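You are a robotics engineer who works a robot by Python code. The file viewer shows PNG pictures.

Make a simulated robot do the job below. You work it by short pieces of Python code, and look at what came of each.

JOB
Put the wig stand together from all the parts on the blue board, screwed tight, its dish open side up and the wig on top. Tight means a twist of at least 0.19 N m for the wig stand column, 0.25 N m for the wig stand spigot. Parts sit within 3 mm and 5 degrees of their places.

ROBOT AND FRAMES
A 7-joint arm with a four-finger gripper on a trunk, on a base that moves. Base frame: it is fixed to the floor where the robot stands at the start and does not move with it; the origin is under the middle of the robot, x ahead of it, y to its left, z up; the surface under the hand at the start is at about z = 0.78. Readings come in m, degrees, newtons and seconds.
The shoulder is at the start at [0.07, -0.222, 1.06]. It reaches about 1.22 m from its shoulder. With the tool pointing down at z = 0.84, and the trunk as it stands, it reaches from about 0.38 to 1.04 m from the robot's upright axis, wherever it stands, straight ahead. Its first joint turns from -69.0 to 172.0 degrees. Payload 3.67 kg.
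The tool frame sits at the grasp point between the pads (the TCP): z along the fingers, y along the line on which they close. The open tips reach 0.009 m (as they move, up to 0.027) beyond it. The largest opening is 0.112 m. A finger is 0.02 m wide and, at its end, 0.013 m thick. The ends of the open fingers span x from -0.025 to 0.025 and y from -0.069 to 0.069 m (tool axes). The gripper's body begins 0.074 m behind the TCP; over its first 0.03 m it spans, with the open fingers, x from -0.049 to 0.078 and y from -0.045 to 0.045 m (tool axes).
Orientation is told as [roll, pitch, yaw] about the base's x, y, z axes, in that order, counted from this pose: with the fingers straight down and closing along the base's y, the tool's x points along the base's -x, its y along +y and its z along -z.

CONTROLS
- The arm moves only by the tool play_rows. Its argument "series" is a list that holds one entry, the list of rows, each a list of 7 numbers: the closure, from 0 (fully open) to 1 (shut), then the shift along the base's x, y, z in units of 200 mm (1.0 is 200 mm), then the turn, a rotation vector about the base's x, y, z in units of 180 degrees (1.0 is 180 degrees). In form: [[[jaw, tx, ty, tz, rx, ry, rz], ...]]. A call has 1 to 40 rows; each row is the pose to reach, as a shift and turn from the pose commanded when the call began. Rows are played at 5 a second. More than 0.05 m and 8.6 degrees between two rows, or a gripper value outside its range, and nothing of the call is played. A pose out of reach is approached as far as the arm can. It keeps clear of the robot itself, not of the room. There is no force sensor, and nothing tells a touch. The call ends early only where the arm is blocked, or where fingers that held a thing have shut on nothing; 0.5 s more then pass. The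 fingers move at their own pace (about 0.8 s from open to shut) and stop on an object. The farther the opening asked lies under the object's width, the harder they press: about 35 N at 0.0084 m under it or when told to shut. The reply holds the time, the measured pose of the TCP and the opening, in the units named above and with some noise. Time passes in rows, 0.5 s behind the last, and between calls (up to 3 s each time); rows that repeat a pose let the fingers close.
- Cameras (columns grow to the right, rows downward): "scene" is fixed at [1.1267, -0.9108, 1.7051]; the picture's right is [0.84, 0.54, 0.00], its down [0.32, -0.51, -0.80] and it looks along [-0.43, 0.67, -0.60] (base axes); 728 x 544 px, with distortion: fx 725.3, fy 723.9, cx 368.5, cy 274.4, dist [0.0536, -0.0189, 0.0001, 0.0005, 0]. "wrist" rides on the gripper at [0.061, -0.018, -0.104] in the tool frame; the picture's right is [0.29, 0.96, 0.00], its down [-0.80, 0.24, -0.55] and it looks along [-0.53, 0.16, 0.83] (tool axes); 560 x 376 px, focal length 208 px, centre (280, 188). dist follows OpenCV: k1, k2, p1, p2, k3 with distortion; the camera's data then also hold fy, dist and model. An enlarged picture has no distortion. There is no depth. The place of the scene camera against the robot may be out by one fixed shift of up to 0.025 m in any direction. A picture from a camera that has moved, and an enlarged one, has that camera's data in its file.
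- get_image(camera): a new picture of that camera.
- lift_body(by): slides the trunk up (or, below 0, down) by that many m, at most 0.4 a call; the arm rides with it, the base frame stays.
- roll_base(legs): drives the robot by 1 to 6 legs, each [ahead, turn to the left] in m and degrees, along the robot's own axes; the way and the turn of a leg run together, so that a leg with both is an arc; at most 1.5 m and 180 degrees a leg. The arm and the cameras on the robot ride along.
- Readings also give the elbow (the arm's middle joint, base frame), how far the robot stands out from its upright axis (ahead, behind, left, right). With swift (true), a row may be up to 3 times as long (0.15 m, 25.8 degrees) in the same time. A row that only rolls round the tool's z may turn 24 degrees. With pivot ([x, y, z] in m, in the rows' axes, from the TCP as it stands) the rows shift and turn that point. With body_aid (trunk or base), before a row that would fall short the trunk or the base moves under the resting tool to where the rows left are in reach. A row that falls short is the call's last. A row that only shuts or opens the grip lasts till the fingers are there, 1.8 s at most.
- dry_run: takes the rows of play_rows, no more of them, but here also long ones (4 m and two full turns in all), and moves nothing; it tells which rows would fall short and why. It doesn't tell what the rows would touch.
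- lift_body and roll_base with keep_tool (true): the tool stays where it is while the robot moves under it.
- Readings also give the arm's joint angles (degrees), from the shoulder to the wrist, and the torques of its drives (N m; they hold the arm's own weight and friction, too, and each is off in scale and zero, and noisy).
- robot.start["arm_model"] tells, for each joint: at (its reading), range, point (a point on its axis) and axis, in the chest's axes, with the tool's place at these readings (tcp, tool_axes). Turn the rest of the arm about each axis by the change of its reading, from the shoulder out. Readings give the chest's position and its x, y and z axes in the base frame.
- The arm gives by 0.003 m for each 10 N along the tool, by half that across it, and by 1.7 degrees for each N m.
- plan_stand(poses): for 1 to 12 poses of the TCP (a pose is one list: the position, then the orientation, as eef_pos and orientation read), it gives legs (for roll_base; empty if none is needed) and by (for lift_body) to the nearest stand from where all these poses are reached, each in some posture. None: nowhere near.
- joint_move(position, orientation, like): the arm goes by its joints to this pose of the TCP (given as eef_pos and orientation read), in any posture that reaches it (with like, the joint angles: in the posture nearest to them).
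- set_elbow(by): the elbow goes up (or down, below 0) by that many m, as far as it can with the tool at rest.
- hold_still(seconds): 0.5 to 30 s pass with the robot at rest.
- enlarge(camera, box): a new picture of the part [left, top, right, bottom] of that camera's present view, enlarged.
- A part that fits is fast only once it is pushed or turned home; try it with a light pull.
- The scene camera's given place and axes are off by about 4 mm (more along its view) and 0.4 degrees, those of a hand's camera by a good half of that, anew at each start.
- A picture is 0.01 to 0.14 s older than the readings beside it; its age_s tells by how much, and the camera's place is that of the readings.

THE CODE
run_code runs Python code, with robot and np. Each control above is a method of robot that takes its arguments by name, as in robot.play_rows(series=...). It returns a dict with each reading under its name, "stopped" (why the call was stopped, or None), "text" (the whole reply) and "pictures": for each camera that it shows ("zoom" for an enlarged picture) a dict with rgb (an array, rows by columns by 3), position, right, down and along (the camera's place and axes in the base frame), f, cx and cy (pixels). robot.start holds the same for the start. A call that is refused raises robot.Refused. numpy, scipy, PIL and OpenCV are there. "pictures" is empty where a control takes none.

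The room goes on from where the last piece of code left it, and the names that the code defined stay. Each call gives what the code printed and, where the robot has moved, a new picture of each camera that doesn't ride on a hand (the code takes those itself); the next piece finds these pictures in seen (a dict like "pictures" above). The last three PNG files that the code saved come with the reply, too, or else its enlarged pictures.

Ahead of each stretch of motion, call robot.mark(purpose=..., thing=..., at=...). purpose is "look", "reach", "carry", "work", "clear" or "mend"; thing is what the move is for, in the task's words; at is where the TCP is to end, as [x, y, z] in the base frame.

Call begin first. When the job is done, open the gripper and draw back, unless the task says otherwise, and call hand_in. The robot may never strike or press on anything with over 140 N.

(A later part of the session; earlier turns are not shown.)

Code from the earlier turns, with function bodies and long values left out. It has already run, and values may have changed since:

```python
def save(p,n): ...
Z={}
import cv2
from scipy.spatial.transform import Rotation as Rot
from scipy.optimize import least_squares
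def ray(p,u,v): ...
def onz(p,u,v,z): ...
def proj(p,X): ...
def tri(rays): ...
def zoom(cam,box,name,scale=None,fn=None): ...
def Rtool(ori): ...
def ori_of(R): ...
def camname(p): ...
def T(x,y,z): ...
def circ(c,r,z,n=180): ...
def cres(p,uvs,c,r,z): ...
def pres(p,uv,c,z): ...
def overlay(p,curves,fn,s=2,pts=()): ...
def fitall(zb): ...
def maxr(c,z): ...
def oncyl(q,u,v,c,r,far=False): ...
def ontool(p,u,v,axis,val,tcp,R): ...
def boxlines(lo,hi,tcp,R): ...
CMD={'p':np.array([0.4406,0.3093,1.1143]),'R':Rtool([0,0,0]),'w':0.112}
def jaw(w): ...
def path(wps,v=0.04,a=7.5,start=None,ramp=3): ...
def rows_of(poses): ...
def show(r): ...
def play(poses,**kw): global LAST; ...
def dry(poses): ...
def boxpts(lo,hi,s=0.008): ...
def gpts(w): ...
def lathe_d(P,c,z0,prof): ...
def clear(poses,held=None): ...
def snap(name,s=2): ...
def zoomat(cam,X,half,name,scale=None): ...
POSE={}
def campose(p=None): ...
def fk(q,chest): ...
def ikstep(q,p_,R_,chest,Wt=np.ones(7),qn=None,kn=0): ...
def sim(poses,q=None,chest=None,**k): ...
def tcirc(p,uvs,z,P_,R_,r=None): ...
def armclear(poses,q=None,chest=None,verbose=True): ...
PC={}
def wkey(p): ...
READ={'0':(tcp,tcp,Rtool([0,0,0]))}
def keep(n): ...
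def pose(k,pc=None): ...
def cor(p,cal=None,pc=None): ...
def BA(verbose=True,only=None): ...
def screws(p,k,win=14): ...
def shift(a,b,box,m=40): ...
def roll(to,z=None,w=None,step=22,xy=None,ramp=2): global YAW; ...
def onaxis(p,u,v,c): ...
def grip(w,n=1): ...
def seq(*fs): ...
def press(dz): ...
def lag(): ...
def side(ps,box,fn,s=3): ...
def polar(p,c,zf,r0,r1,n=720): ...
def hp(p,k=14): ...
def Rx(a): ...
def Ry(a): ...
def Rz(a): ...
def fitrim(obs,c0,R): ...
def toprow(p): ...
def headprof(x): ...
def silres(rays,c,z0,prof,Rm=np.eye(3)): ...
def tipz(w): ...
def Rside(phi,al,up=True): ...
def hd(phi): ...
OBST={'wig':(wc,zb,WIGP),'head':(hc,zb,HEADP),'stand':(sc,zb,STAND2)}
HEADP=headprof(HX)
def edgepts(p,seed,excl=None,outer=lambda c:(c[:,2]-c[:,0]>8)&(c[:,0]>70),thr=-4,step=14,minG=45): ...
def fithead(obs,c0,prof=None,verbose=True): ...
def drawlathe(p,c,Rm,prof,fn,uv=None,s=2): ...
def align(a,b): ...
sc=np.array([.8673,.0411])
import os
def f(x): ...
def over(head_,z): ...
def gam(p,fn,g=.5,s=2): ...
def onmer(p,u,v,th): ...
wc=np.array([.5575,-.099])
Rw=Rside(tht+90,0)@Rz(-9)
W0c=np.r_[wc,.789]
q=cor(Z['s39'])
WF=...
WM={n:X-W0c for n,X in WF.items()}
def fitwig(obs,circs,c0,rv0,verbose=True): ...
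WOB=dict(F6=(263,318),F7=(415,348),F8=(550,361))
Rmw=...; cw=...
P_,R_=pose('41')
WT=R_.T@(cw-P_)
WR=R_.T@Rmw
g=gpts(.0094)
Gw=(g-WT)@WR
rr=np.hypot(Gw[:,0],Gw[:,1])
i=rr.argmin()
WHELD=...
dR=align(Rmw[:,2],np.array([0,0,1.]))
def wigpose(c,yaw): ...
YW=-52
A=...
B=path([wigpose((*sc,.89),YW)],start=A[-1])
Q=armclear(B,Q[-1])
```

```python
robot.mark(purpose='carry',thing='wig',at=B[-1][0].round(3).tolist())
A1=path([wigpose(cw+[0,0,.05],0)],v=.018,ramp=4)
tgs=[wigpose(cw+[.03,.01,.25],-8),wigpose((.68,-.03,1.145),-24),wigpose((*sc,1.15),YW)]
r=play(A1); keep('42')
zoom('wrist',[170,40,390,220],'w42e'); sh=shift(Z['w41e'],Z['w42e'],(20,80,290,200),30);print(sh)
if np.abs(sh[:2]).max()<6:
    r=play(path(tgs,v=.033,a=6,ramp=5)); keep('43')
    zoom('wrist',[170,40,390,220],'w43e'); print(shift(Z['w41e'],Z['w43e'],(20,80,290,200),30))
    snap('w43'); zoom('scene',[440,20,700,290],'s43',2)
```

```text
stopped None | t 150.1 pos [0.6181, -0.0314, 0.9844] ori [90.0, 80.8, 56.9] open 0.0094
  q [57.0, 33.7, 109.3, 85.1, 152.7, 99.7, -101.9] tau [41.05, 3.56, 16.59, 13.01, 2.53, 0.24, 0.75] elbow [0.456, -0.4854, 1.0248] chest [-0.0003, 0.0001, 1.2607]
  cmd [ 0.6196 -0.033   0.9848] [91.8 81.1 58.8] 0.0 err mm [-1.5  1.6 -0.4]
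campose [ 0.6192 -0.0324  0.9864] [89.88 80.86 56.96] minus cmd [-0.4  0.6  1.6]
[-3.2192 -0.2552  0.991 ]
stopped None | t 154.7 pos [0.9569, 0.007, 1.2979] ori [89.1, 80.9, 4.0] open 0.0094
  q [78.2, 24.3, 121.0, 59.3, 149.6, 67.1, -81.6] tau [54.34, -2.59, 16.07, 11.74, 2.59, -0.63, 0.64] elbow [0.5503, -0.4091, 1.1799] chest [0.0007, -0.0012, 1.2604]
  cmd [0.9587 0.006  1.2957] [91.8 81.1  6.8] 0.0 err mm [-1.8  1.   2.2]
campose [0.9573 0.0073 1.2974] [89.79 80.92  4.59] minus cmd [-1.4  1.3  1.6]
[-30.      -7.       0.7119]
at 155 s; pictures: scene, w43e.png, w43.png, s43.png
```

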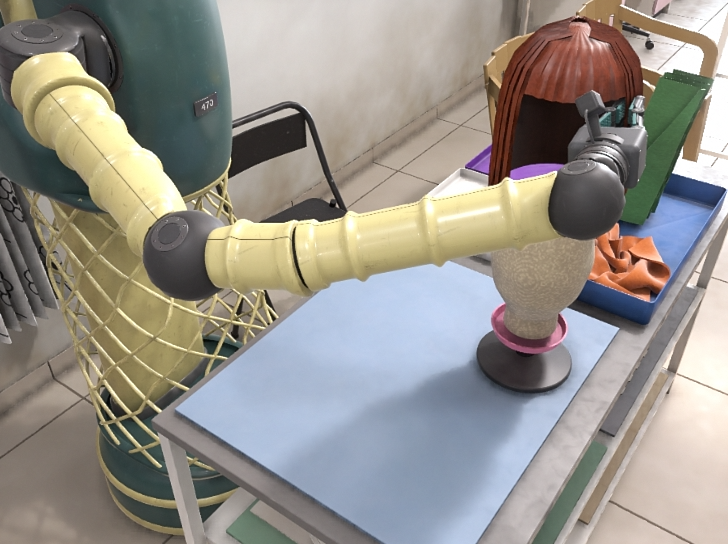

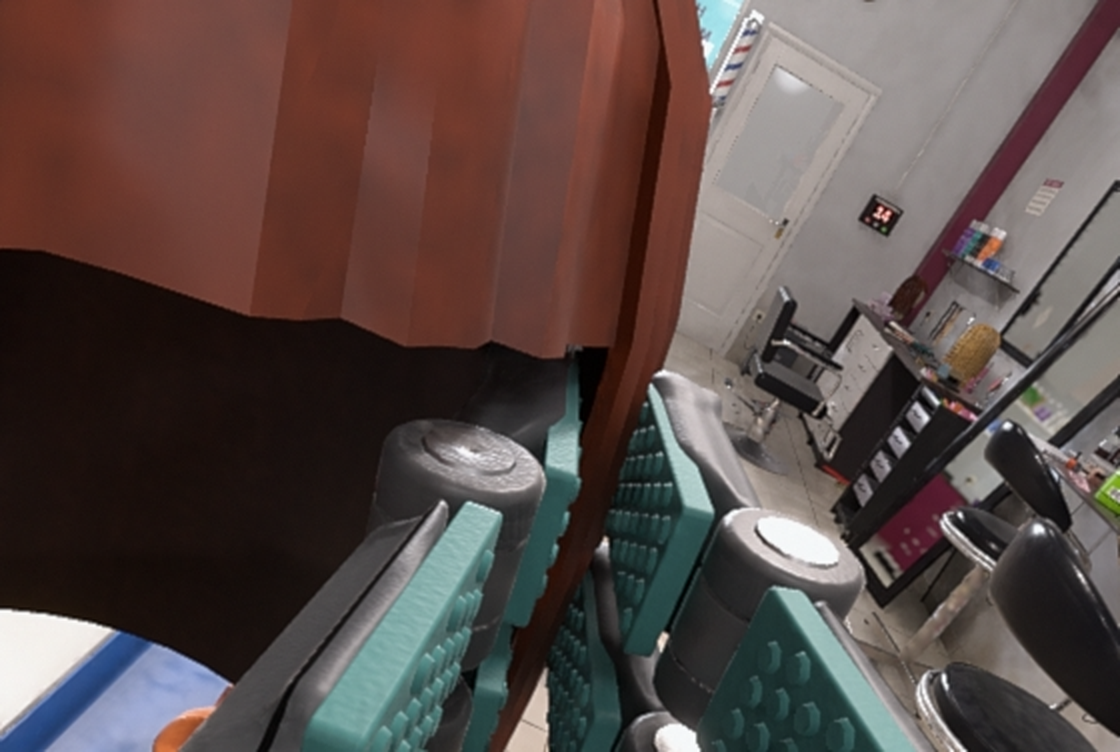

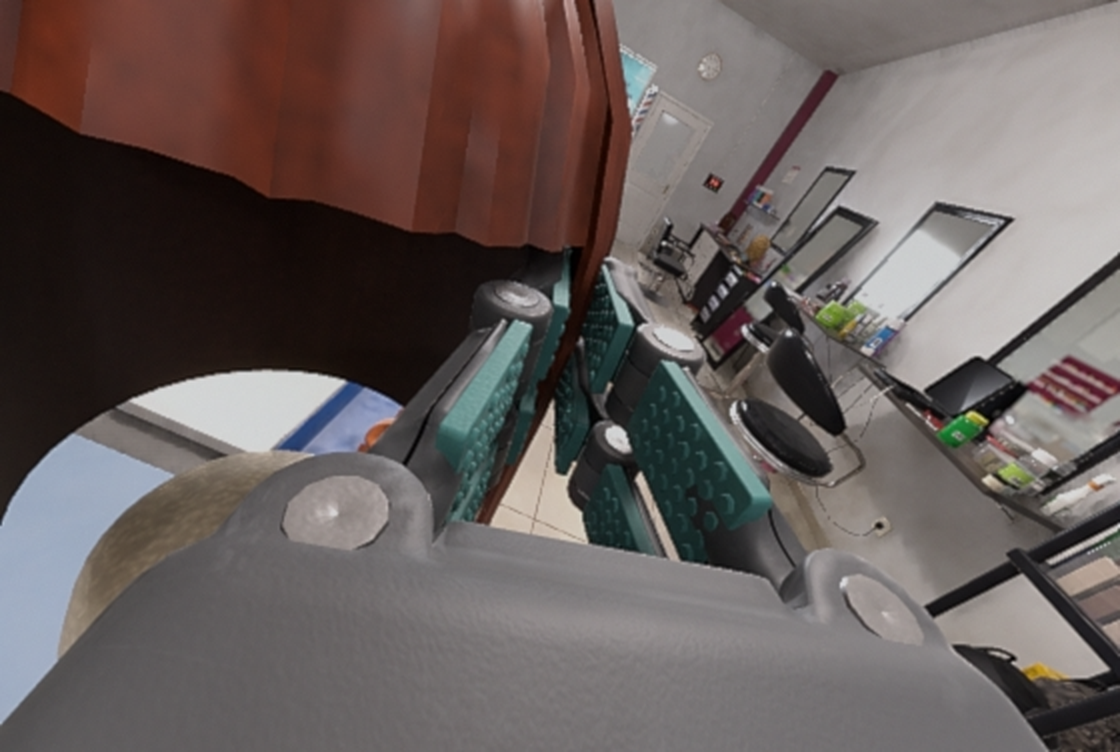

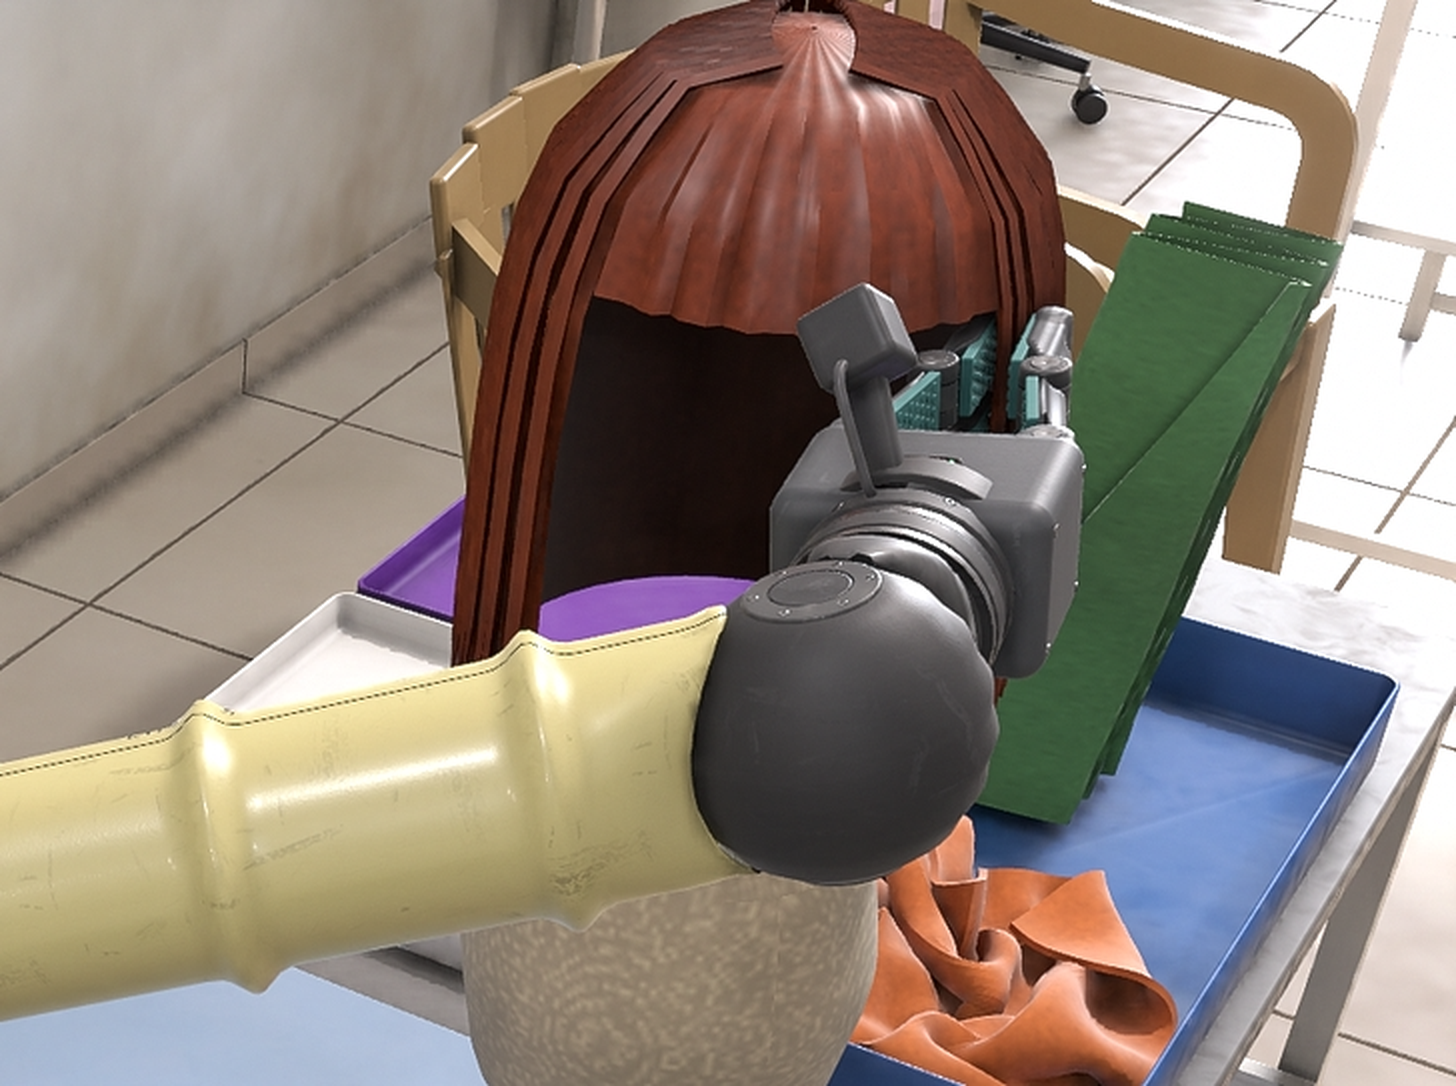

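```python
PC['43']=np.r_[(READ['43'][0]-POSE['43'][0])*.6,0,0,0]
zoom('wrist',[0,165,220,335],'w43b'); zoom('scene',[475,10,655,200],'s43b',2)
P_,R_=pose('43')
WOB=dict(F6=(251,316),F7=(407,346),F8=(543,358))
c43,Rm43=fitwig([(Z['s43'],dict(top=(813,29))),(Z['w43e'],WOB),(Z['w43'],dict(F5=(271,197),F4=(81,132)))],[(Z['w43'],[(2,520),(40,460),(105,412),(180,381),(260,369),(340,377),(400,406)]),(Z['s43'],[(541,604),(590,586),(660,576),(750,580)])],P_+R_@WT,Rot.from_matrix(R_@WR).as_rotvec())
print(P_+R_@WT,(R_@WR)[:,2])
overlay(Z['w43b'],[circ((0,0),.0875,0)@Rm43.T+c43]+[circ(sc,r_,.881+h_) for h_,r_ in HEADP[4:-1]],'w43b.png')
overlay(Z['s43b'],[circ((0,0),.0875,0)@Rm43.T+c43],'s43b.png',pts=[Rm43@X+c43 for X in WM.values()])
```

```text
wig bottom [0.8696 0.045  1.1469] axis [-0.0299  0.0019  0.9996] tilt 1.71 yaw -70.4 top [0.8623 0.0454 1.3938] max 1.6
[0.8687 0.042  1.1489] [-0.0158  0.001   0.9999]
at 155 s; pictures: w43b.png, s43b.png
```

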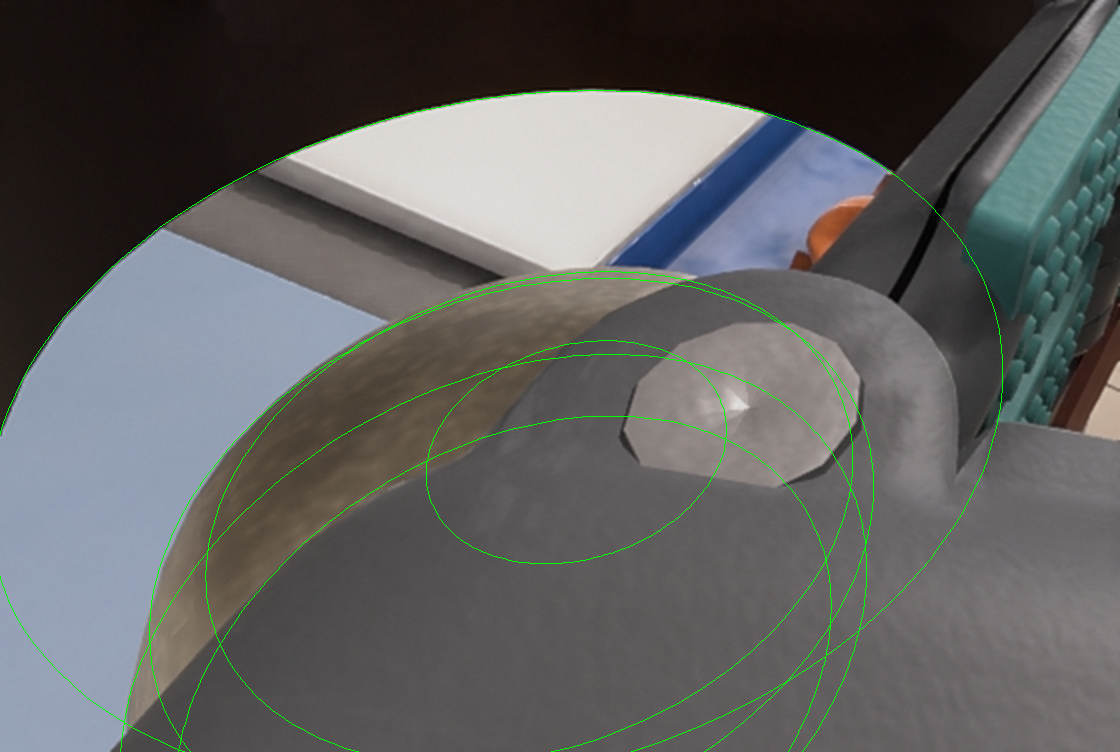

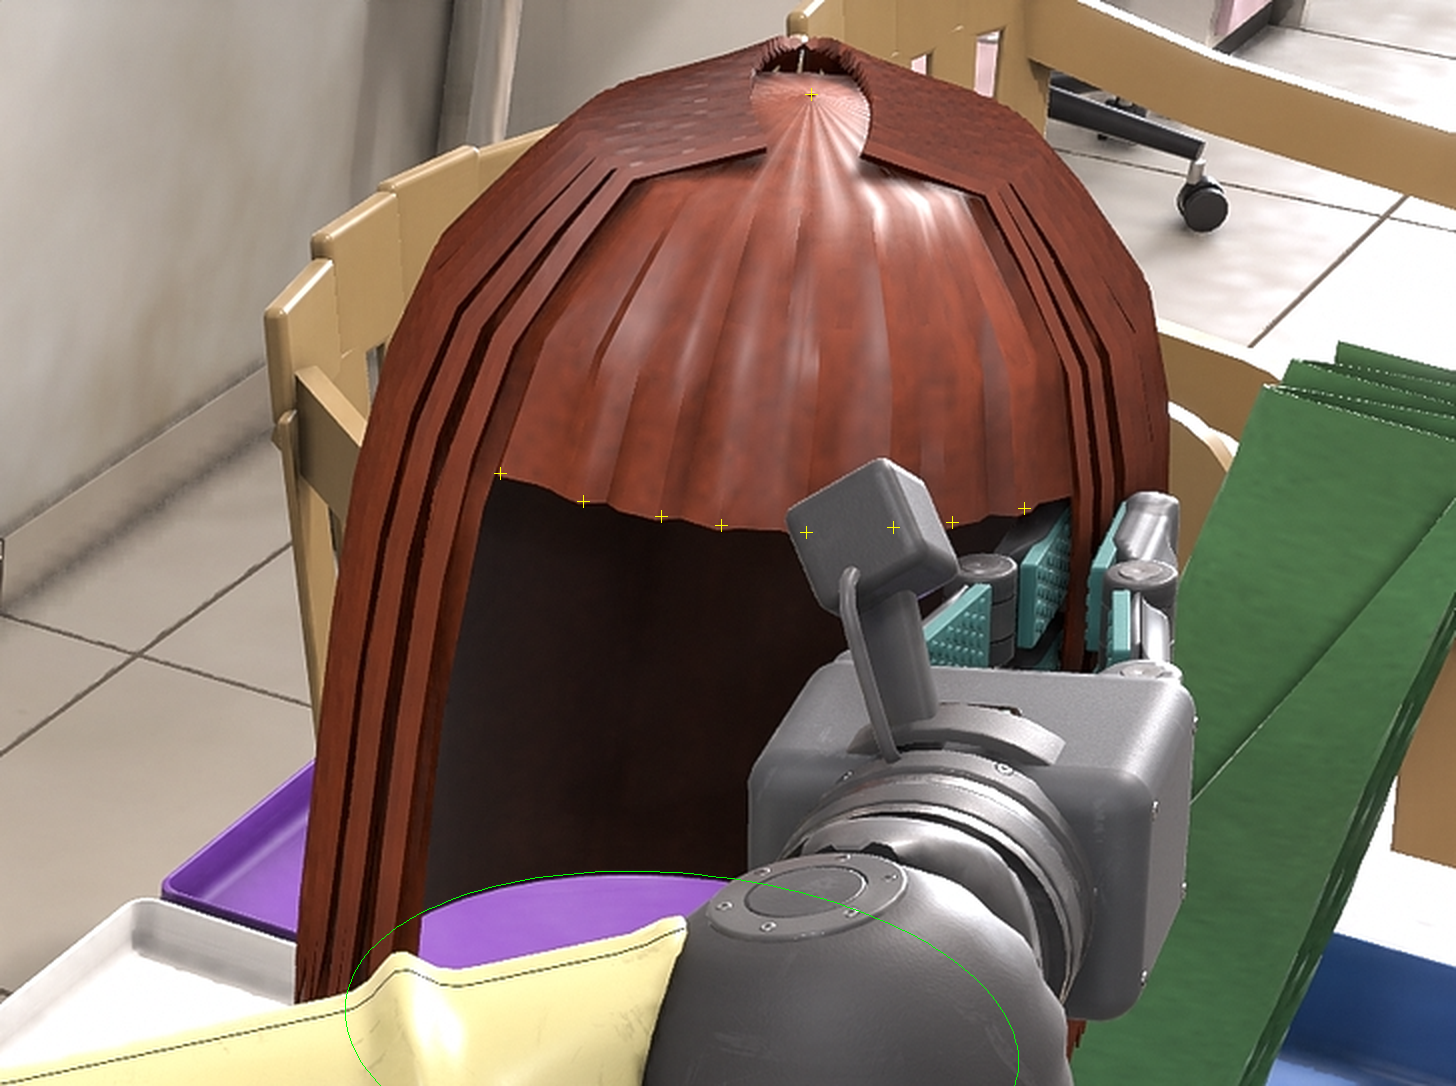

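```python
c43=c43-[0,.001,0]
WT=R_.T@(c43-P_);WR=R_.T@Rm43;dR=align(Rm43[:,2],np.array([0,0,1.]))
C0p,C0R,P0_,R0_=CMD['p'].copy(),CMD['R'].copy(),P_.copy(),R_.copy()
def wigpose(c,yaw=0,w=None):
    D_=Rz(yaw)@dR; return np.array(c)-D_@R0_@WT+(C0p-P0_),D_@C0R,w
hs=np.array([.8673,.0416])
zoom('scene',[485,290,575,400],'n43')
r=play(path([wigpose((*hs,1.105)),wigpose((*hs,1.055))],v=.022,ramp=3)); keep('44')
snap('w44'); zoom('scene',[465,55,655,260],'s44',2)
```

```text
stopped None | t 156.4 pos [0.9582, 0.0066, 1.2003] ori [93.6, 82.6, 8.3] open 0.0094
  q [72.7, 24.2, 119.9, 58.2, 150.8, 67.5, -86.9] tau [52.97, -0.93, 16.2, 12.81, 2.37, -0.6, 0.67] elbow [0.5419, -0.407, 1.1315] chest [0.0007, -0.0011, 1.2603]
  cmd [0.9608 0.0033 1.2011] [94.3 82.7  9.2] 0.0 err mm [-2.6  3.3 -0.8]
campose [0.9595 0.0046 1.2029] [93.75 82.52  8.59] minus cmd [-1.4  1.2  1.8]
at 156 s; pictures: scene, n43.png, w44.png, s44.png
```

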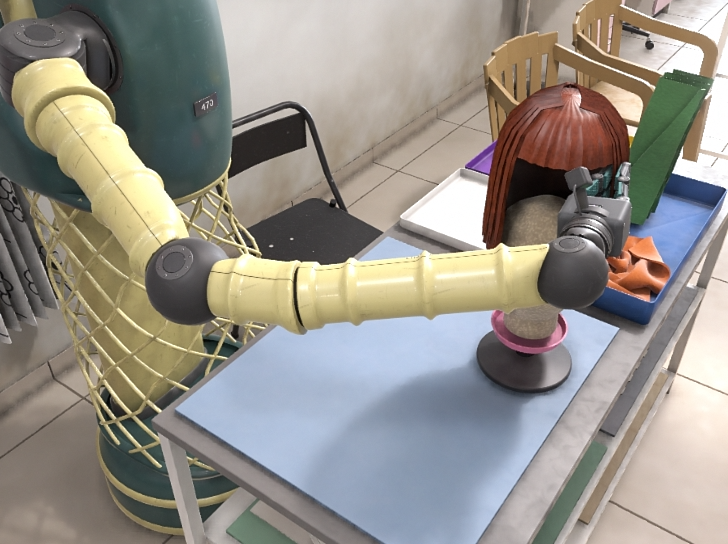

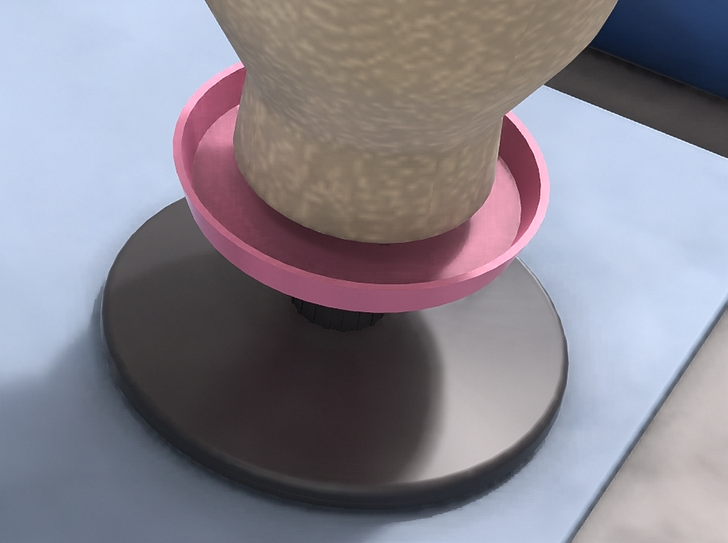

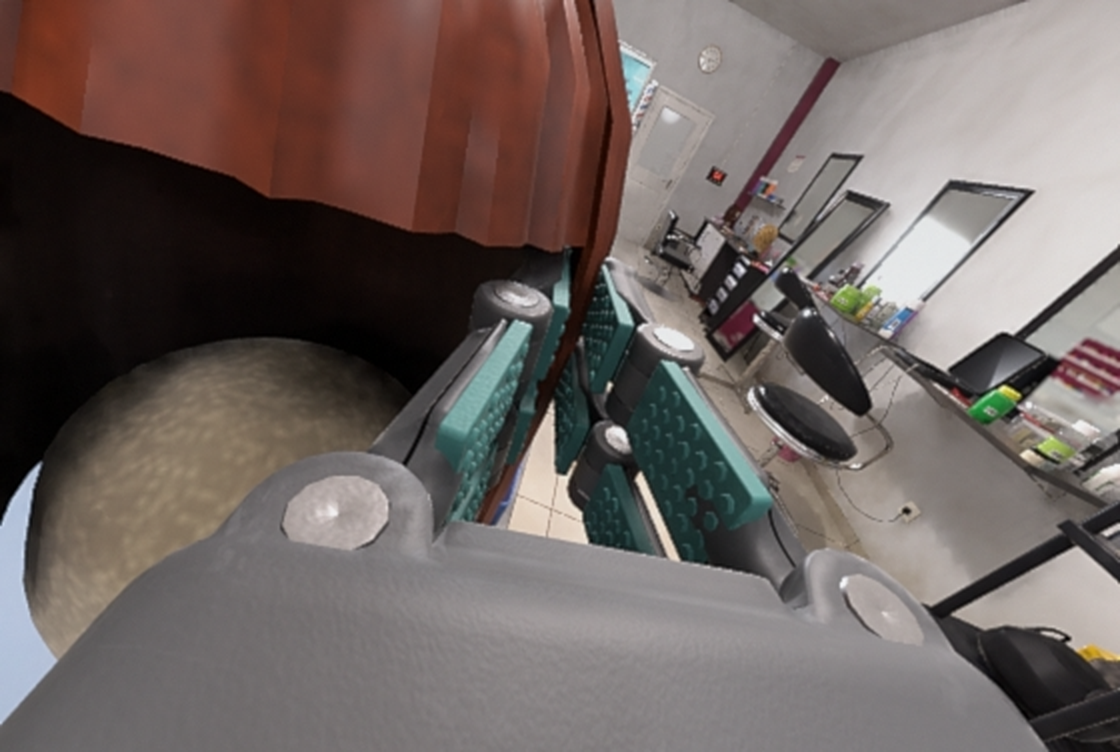

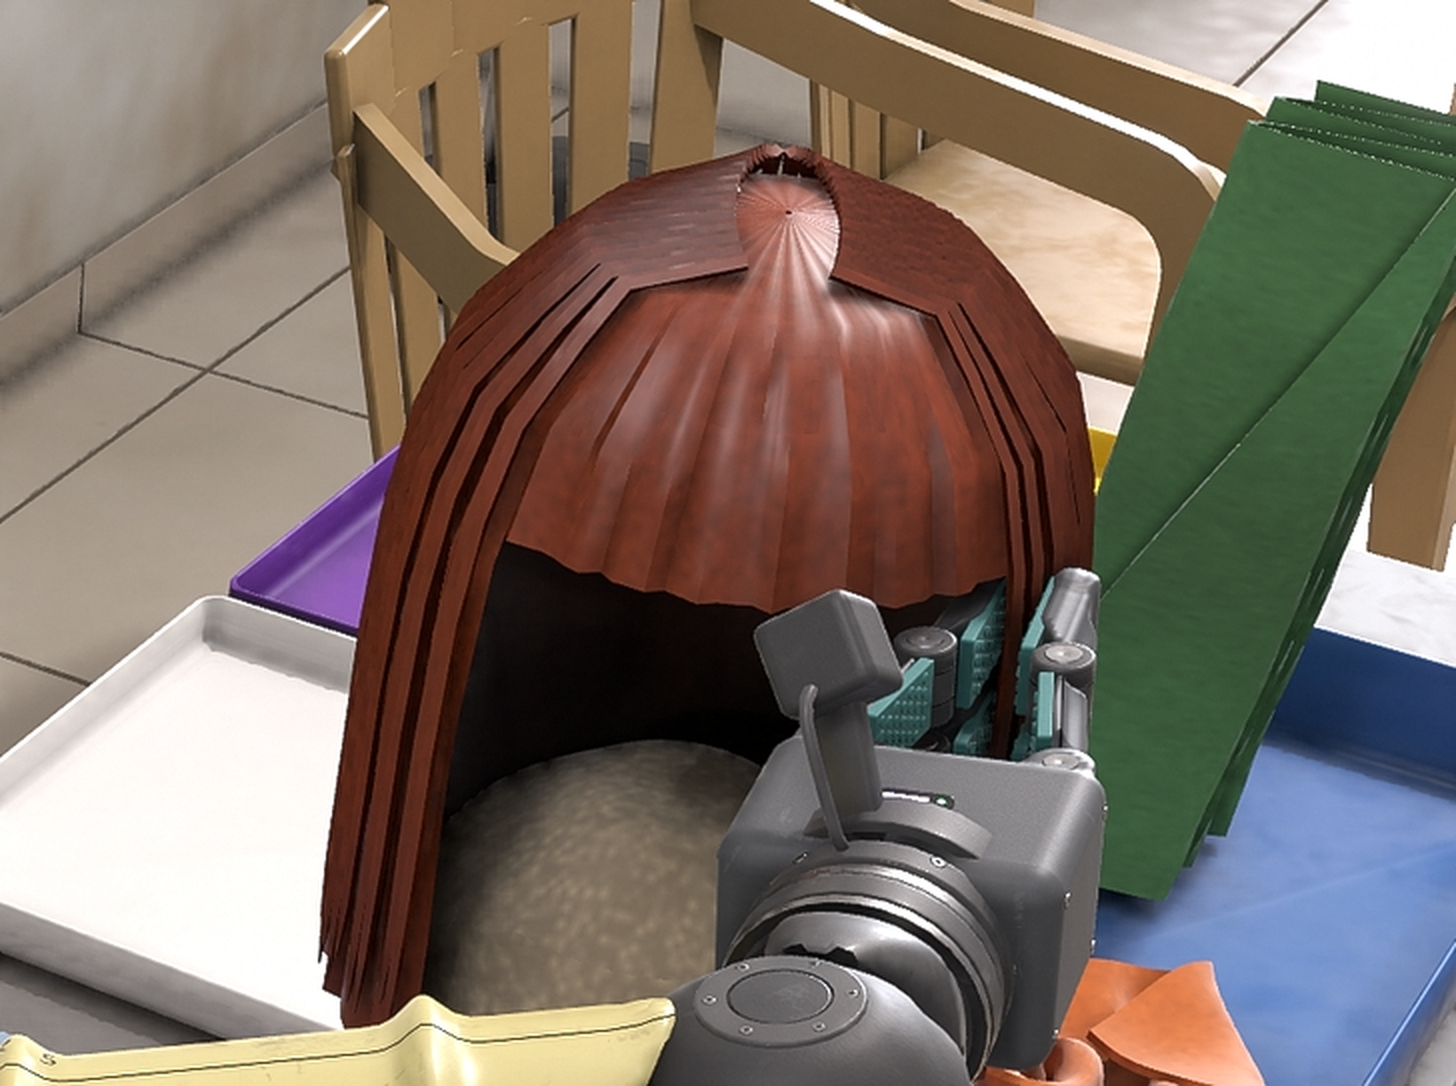

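```python
def wstate(k):
    PC[k]=np.r_[(READ[k][0]-POSE[k][0])*.6,0,0,0];P,R=pose(k);print('wig(rigid)',P+R@WT,(R@WR)[:,2]);return P+R@WT,R@WR
c_,Rm_=wstate('44')
fitwig([(Z['s44'],dict(top=(788,212),F1=(508,541),F2=(583,573),F3=(650,593),F4=(695,605))),(Z['w44'],dict(F5=(271,197),F4=(81,132),F6=(412,232),F7=(487,246),F8=(552,252)))],[(Z['w44'],[(2,520),(40,460),(105,412),(180,381),(260,369),(340,377),(400,406)])],c_,Rot.from_matrix(Rm_).as_rotvec())
def edges(p): 
    g=cv2.GaussianBlur(p['rgb'][...,0].astype(np.float32),(0,0),1); m=(g>np.percentile(g[20:130,20:230],50)*.6)
    return dict(rgb=np.repeat((m*255).astype(np.uint8)[...,None],3,2))
def standshift(k):
    p=zoom('scene',[485,290,575,400],'n'+k); os.remove('n'+k+'.png'); return shift(Z['n43'],p,(90,380,590,530),15).round(2)
hs2=hs+[.0005,-.0015]
r=play(path([wigpose((*hs2,1.015))],v=.012,ramp=2)); keep('45'); wstate('45'); print(standshift('45')); snap('w45'); sh=shift(Z['w44'],Z['w45'],(30,30,230,130),20);print(sh)
if np.abs(sh[:2]).max()<2 and r['eef_pos'][2]-CMD['p'][2]<.003:
    r=play(path([wigpose((hs2[0]+.001,hs2[1],.955))],v=.015,ramp=2)); keep('46'); wstate('46'); print(standshift('46')); snap('w46');print(shift(Z['w44'],Z['w46'],(30,30,230,130),20))
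zoom('scene',[455,120,655,340],'s46',2)
```

```text
wig(rigid) [0.8669 0.0435 1.0534] [-0.001  -0.0048  1.    ]
wig bottom [0.8674 0.0441 1.0546] axis [ 0.0034 -0.0123  0.9999] tilt 0.73 yaw -70.4 top [0.8683 0.0411 1.3016] max 1.0
stopped None | t 157.7 pos [0.9605, 0.0043, 1.1605] ori [94.2, 82.7, 8.9] open 0.0094
  q [70.4, 23.7, 120.0, 56.9, 150.5, 68.3, -89.5] tau [54.11, -2.34, 15.56, 14.7, 2.51, -0.21, 0.64] elbow [0.5382, -0.4019, 1.1127] chest [0.0006, -0.0013, 1.2603]
  cmd [0.9613 0.0018 1.1611] [94.3 82.7  9.2] 0.0 err mm [-0.8  2.5 -0.6]
campose [0.9619 0.003  1.162 ] [93.68 82.76  8.48] minus cmd [0.6 1.2 0.9]
wig(rigid) [0.8687 0.0415 1.0135] [ 0.003  -0.0041  1.    ]
[ 0.16 -0.08  1.  ]
[-0.0969  0.0459  0.9987]
stopped None | t 159.5 pos [0.9617, 0.0043, 1.101] ori [94.0, 82.7, 8.6] open 0.0088
  q [67.2, 22.5, 120.2, 54.2, 150.0, 69.7, -93.5] tau [53.61, 1.94, 15.77, 13.86, 2.79, -0.13, 0.52] elbow [0.5323, -0.3917, 1.0879] chest [0.0006, -0.0009, 1.2603]
  cmd [0.9623 0.0018 1.1011] [94.3 82.7  9.2] 0.0 err mm [-0.6  2.5 -0.1]
campose [0.962  0.0035 1.1019] [93.53 82.67  8.36] minus cmd [-0.3  1.7  0.8]
wig(rigid) [0.8697 0.0416 0.9536] [ 0.0015 -0.004   1.    ]
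[0.31 1.19 0.91]
[-1.0263 -6.3335  0.6751]
at 160 s; pictures: scene, w45.png, w46.png, s46.png
```

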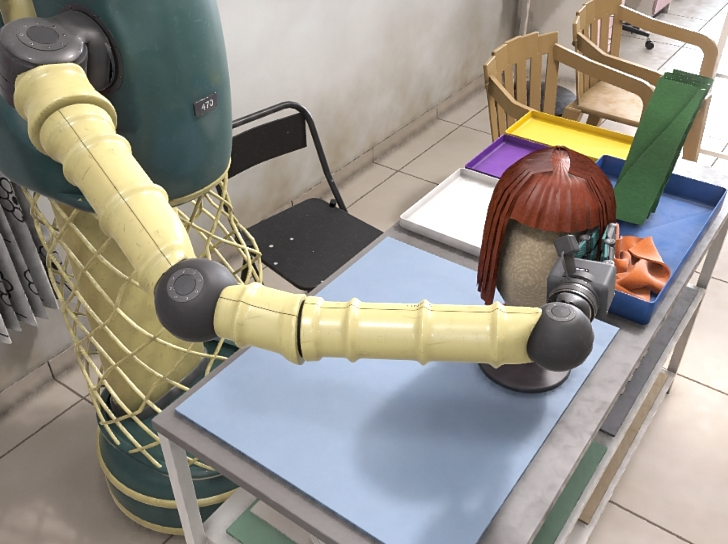

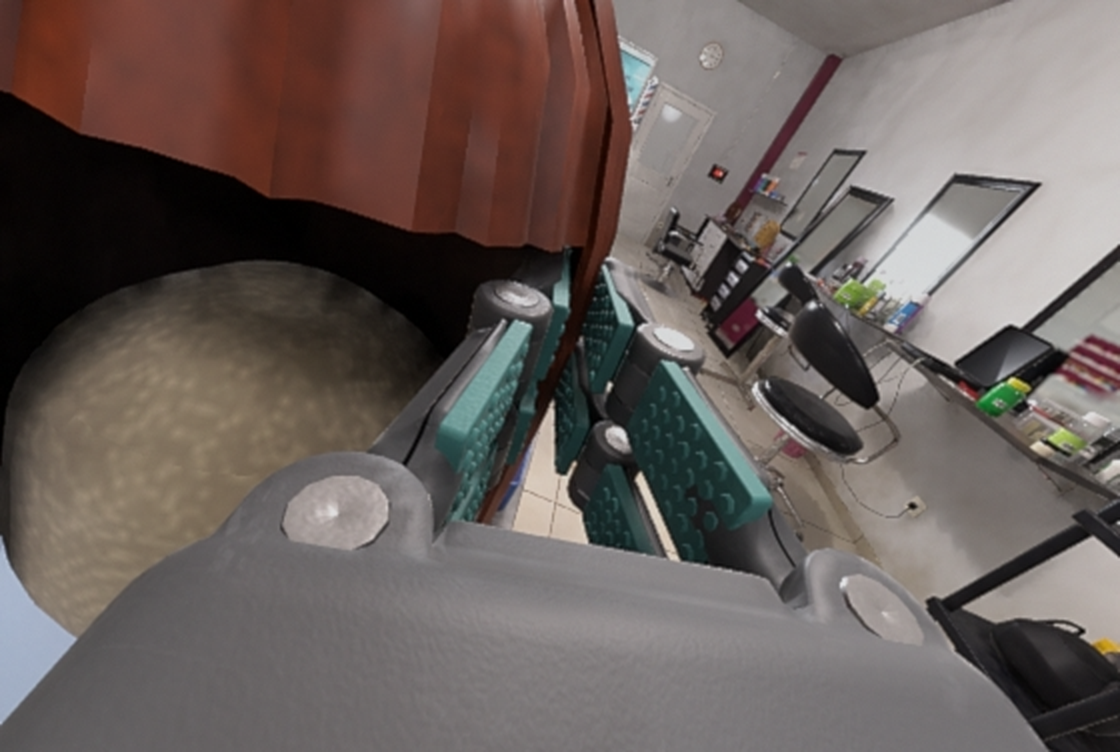

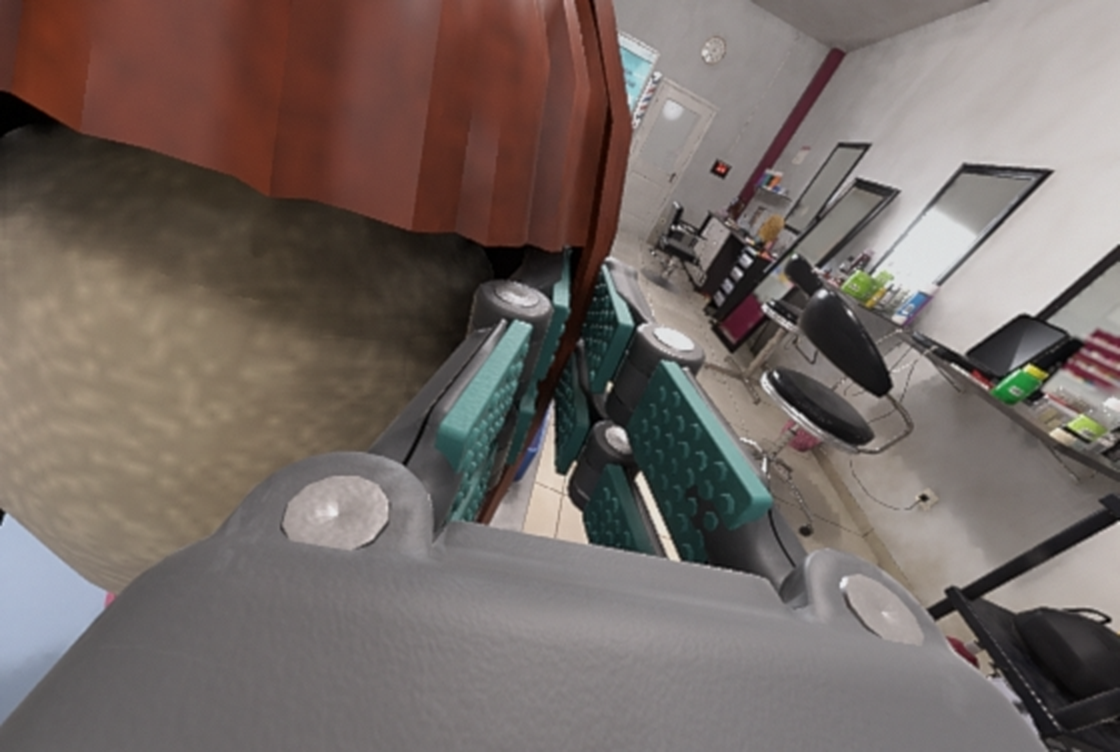

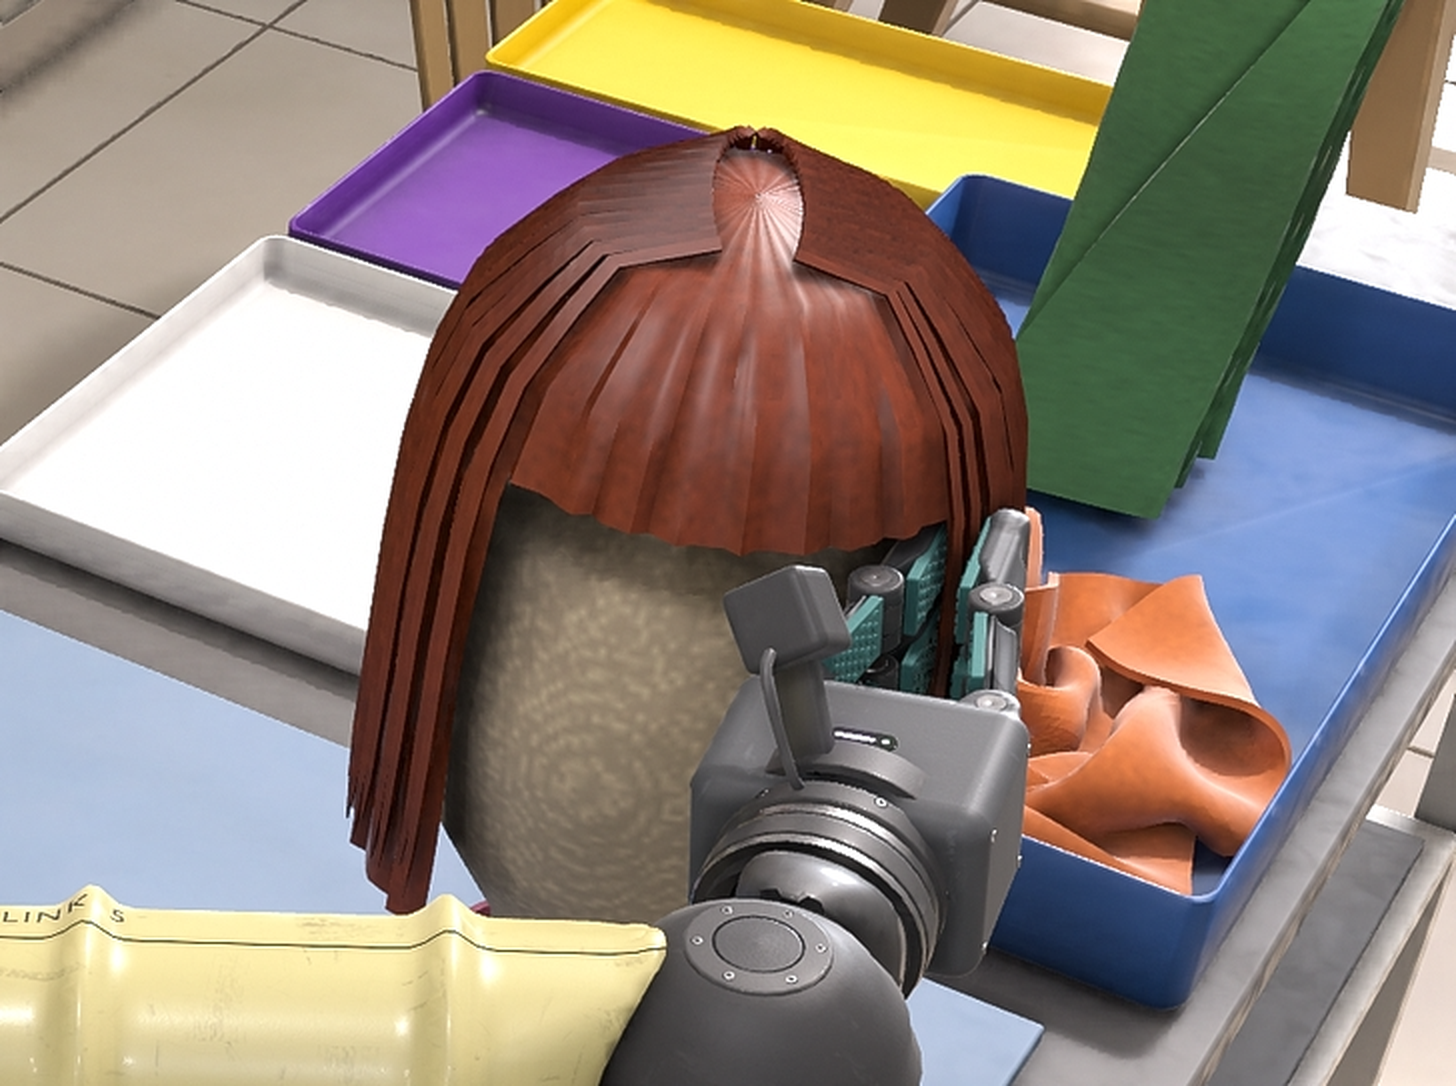

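```python
def redmask(p):
    im=cv2.GaussianBlur(p['rgb'].astype(np.float32),(0,0),.8); m=np.clip((im[...,0]-im[...,1]-12)/16,0,1)
    return dict(rgb=np.repeat((m*255).astype(np.uint8)[...,None],3,2))
def gripshift(k): return shift(redmask(Z['w46']),redmask(Z['w'+k]),(25,40,270,135),20).round(2)
print(shift(redmask(Z['w44']),redmask(Z['w46']),(25,40,270,135),20))
HB=[490,245,560,305]
zoom('scene',HB,'f46'); os.remove('f46.png')
def headshift(k):
    p=zoom('scene',HB,'f'+k); os.remove('f'+k+'.png'); f=lambda p:dict(rgb=np.repeat(np.clip(128+600*(lambda g:cv2.GaussianBlur(g,(0,0),2)-cv2.GaussianBlur(g,(0,0),10))(np.log(p['rgb'].mean(2).astype(np.float32)+5)),0,255).astype(np.uint8)[...,None],3,2))
    return shift(f(Z['f46']),f(p),(260,220,460,400),30).round(2)
k=47
for z,dx in ((.938,.0022),(.928,.003),(.919,.0036),(.911,.0042),(.904,.0046),(.897,.005)):
    r=play(path([wigpose((hs2[0]+dx,hs2[1]-.0006,z))],v=.008,ramp=1)); n=str(k); keep(n); wstate(n); snap('w'+n); os.remove('w'+n+'.png')
    g_,h_=gripshift(n),headshift(n); print('grip',g_,'head',h_); k+=1
    if np.abs(g_[:2]).max()>.8 or np.abs(h_[:2]).max()>2.5 or r['eef_pos'][2]-CMD['p'][2]>.0025: break
snap('w'+n); zoom('scene',[455,130,655,350],'s'+n,2)
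```

```text
[-1.2054 -0.8028  0.9967]
stopped None | t 160.5 pos [0.963, 0.0033, 1.0832] ori [94.5, 82.8, 9.3] open 0.0088
  q [66.4, 21.9, 120.3, 52.8, 149.9, 70.4, -94.9] tau [55.21, 0.59, 15.54, 13.16, 2.51, -0.02, 0.69] elbow [0.5288, -0.3877, 1.0793] chest [0.0006, -0.0012, 1.2603]
  cmd [0.9635 0.0012 1.0841] [94.3 82.7  9.2] 0.0 err mm [-0.5  2.1 -0.9]
campose [0.9629 0.0021 1.0833] [95.21 82.75  9.99] minus cmd [-0.7  0.8 -0.8]
wig(rigid) [0.8705 0.041  0.9358] [ 0.0035 -0.0074  1.    ]
grip [ 0.03 -0.01  1.  ] head [6.14 5.75 0.98]
at 160 s; pictures: scene, w47.png, s47.png
```

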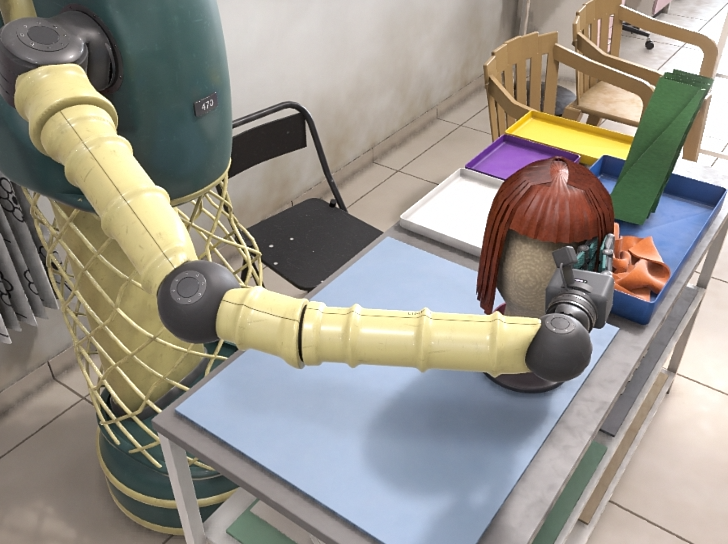

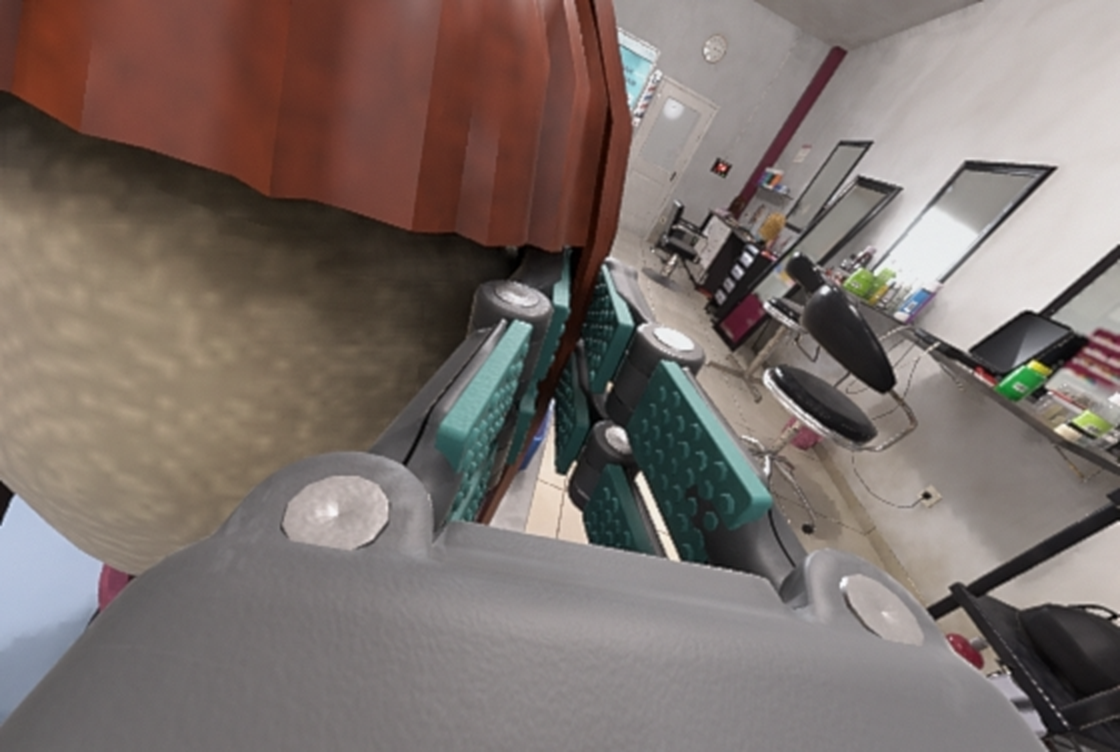

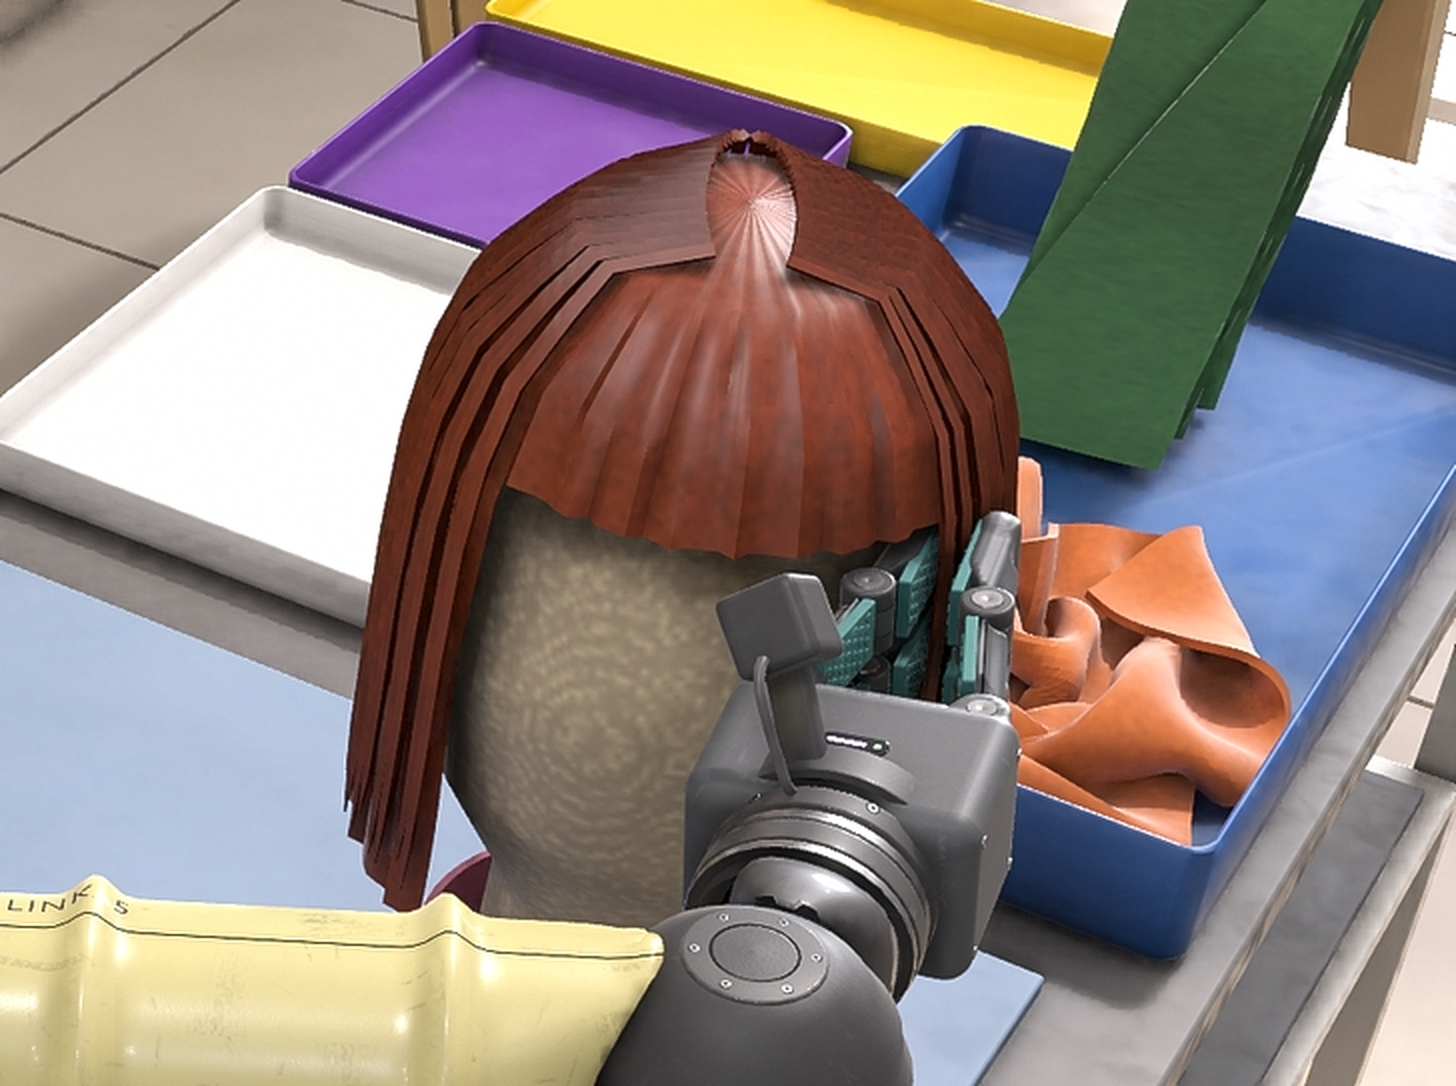

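```python
def rewarp(src,dst):
    k=dst['f']/src['f']; M=np.array([[k,0,dst['cx']-.5-k*(src['cx']-.5)],[0,k,dst['cy']-.5-k*(src['cy']-.5)]])
    return dict(dst,rgb=cv2.warpAffine(src['rgb'],M,dst['rgb'].shape[1::-1],flags=cv2.INTER_CUBIC))
def bp(p): 
    g=np.log(p['rgb'].mean(2).astype(np.float32)+5); return dict(rgb=np.repeat(np.clip(128+600*(cv2.GaussianBlur(g,(0,0),2.5)-cv2.GaussianBlur(g,(0,0),10)),0,255).astype(np.uint8)[...,None],3,2))
FREE=rewarp(Z['s39h'],Z['f46'])
q=cor(Z['f46']);X0=np.array([.87,-.035,1.0]);J=np.stack([(proj(q,X0+d)-proj(q,X0))[0] for d in np.eye(3)[:2]*.001],1)
def headshift(k):
    if 'f'+k not in Z: zoom('scene',HB,'f'+k); os.remove('f'+k+'.png')
    s_=shift(bp(FREE),bp(Z['f'+k]),(240,220,420,400),40); return np.r_[np.linalg.solve(J,s_[:2]),s_[2]].round(2)
print(headshift('46'),headshift('47'))
zoom('scene',[485,290,575,400],'n47');print(shift(Z['n43'],Z['n47'],(200,492,480,525),10))
side([Z['n43'],Z['n47']],(100,400,600,540),'a.png',1)
print(onaxis(Z['s39h'],775/2,150/2,sc))
drawlathe(Z['s39h'],np.r_[sc,.8805],np.eye(3),HEADP,'b.png')
```

```text
[ 0.88 -0.43  0.98] [ 2.39 -1.32  0.96]
[ 7.3883 -1.8518  0.9336]
[0.8661 0.0408 1.1193]
at 160 s; pictures: n47.png, a.png, b.png
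```

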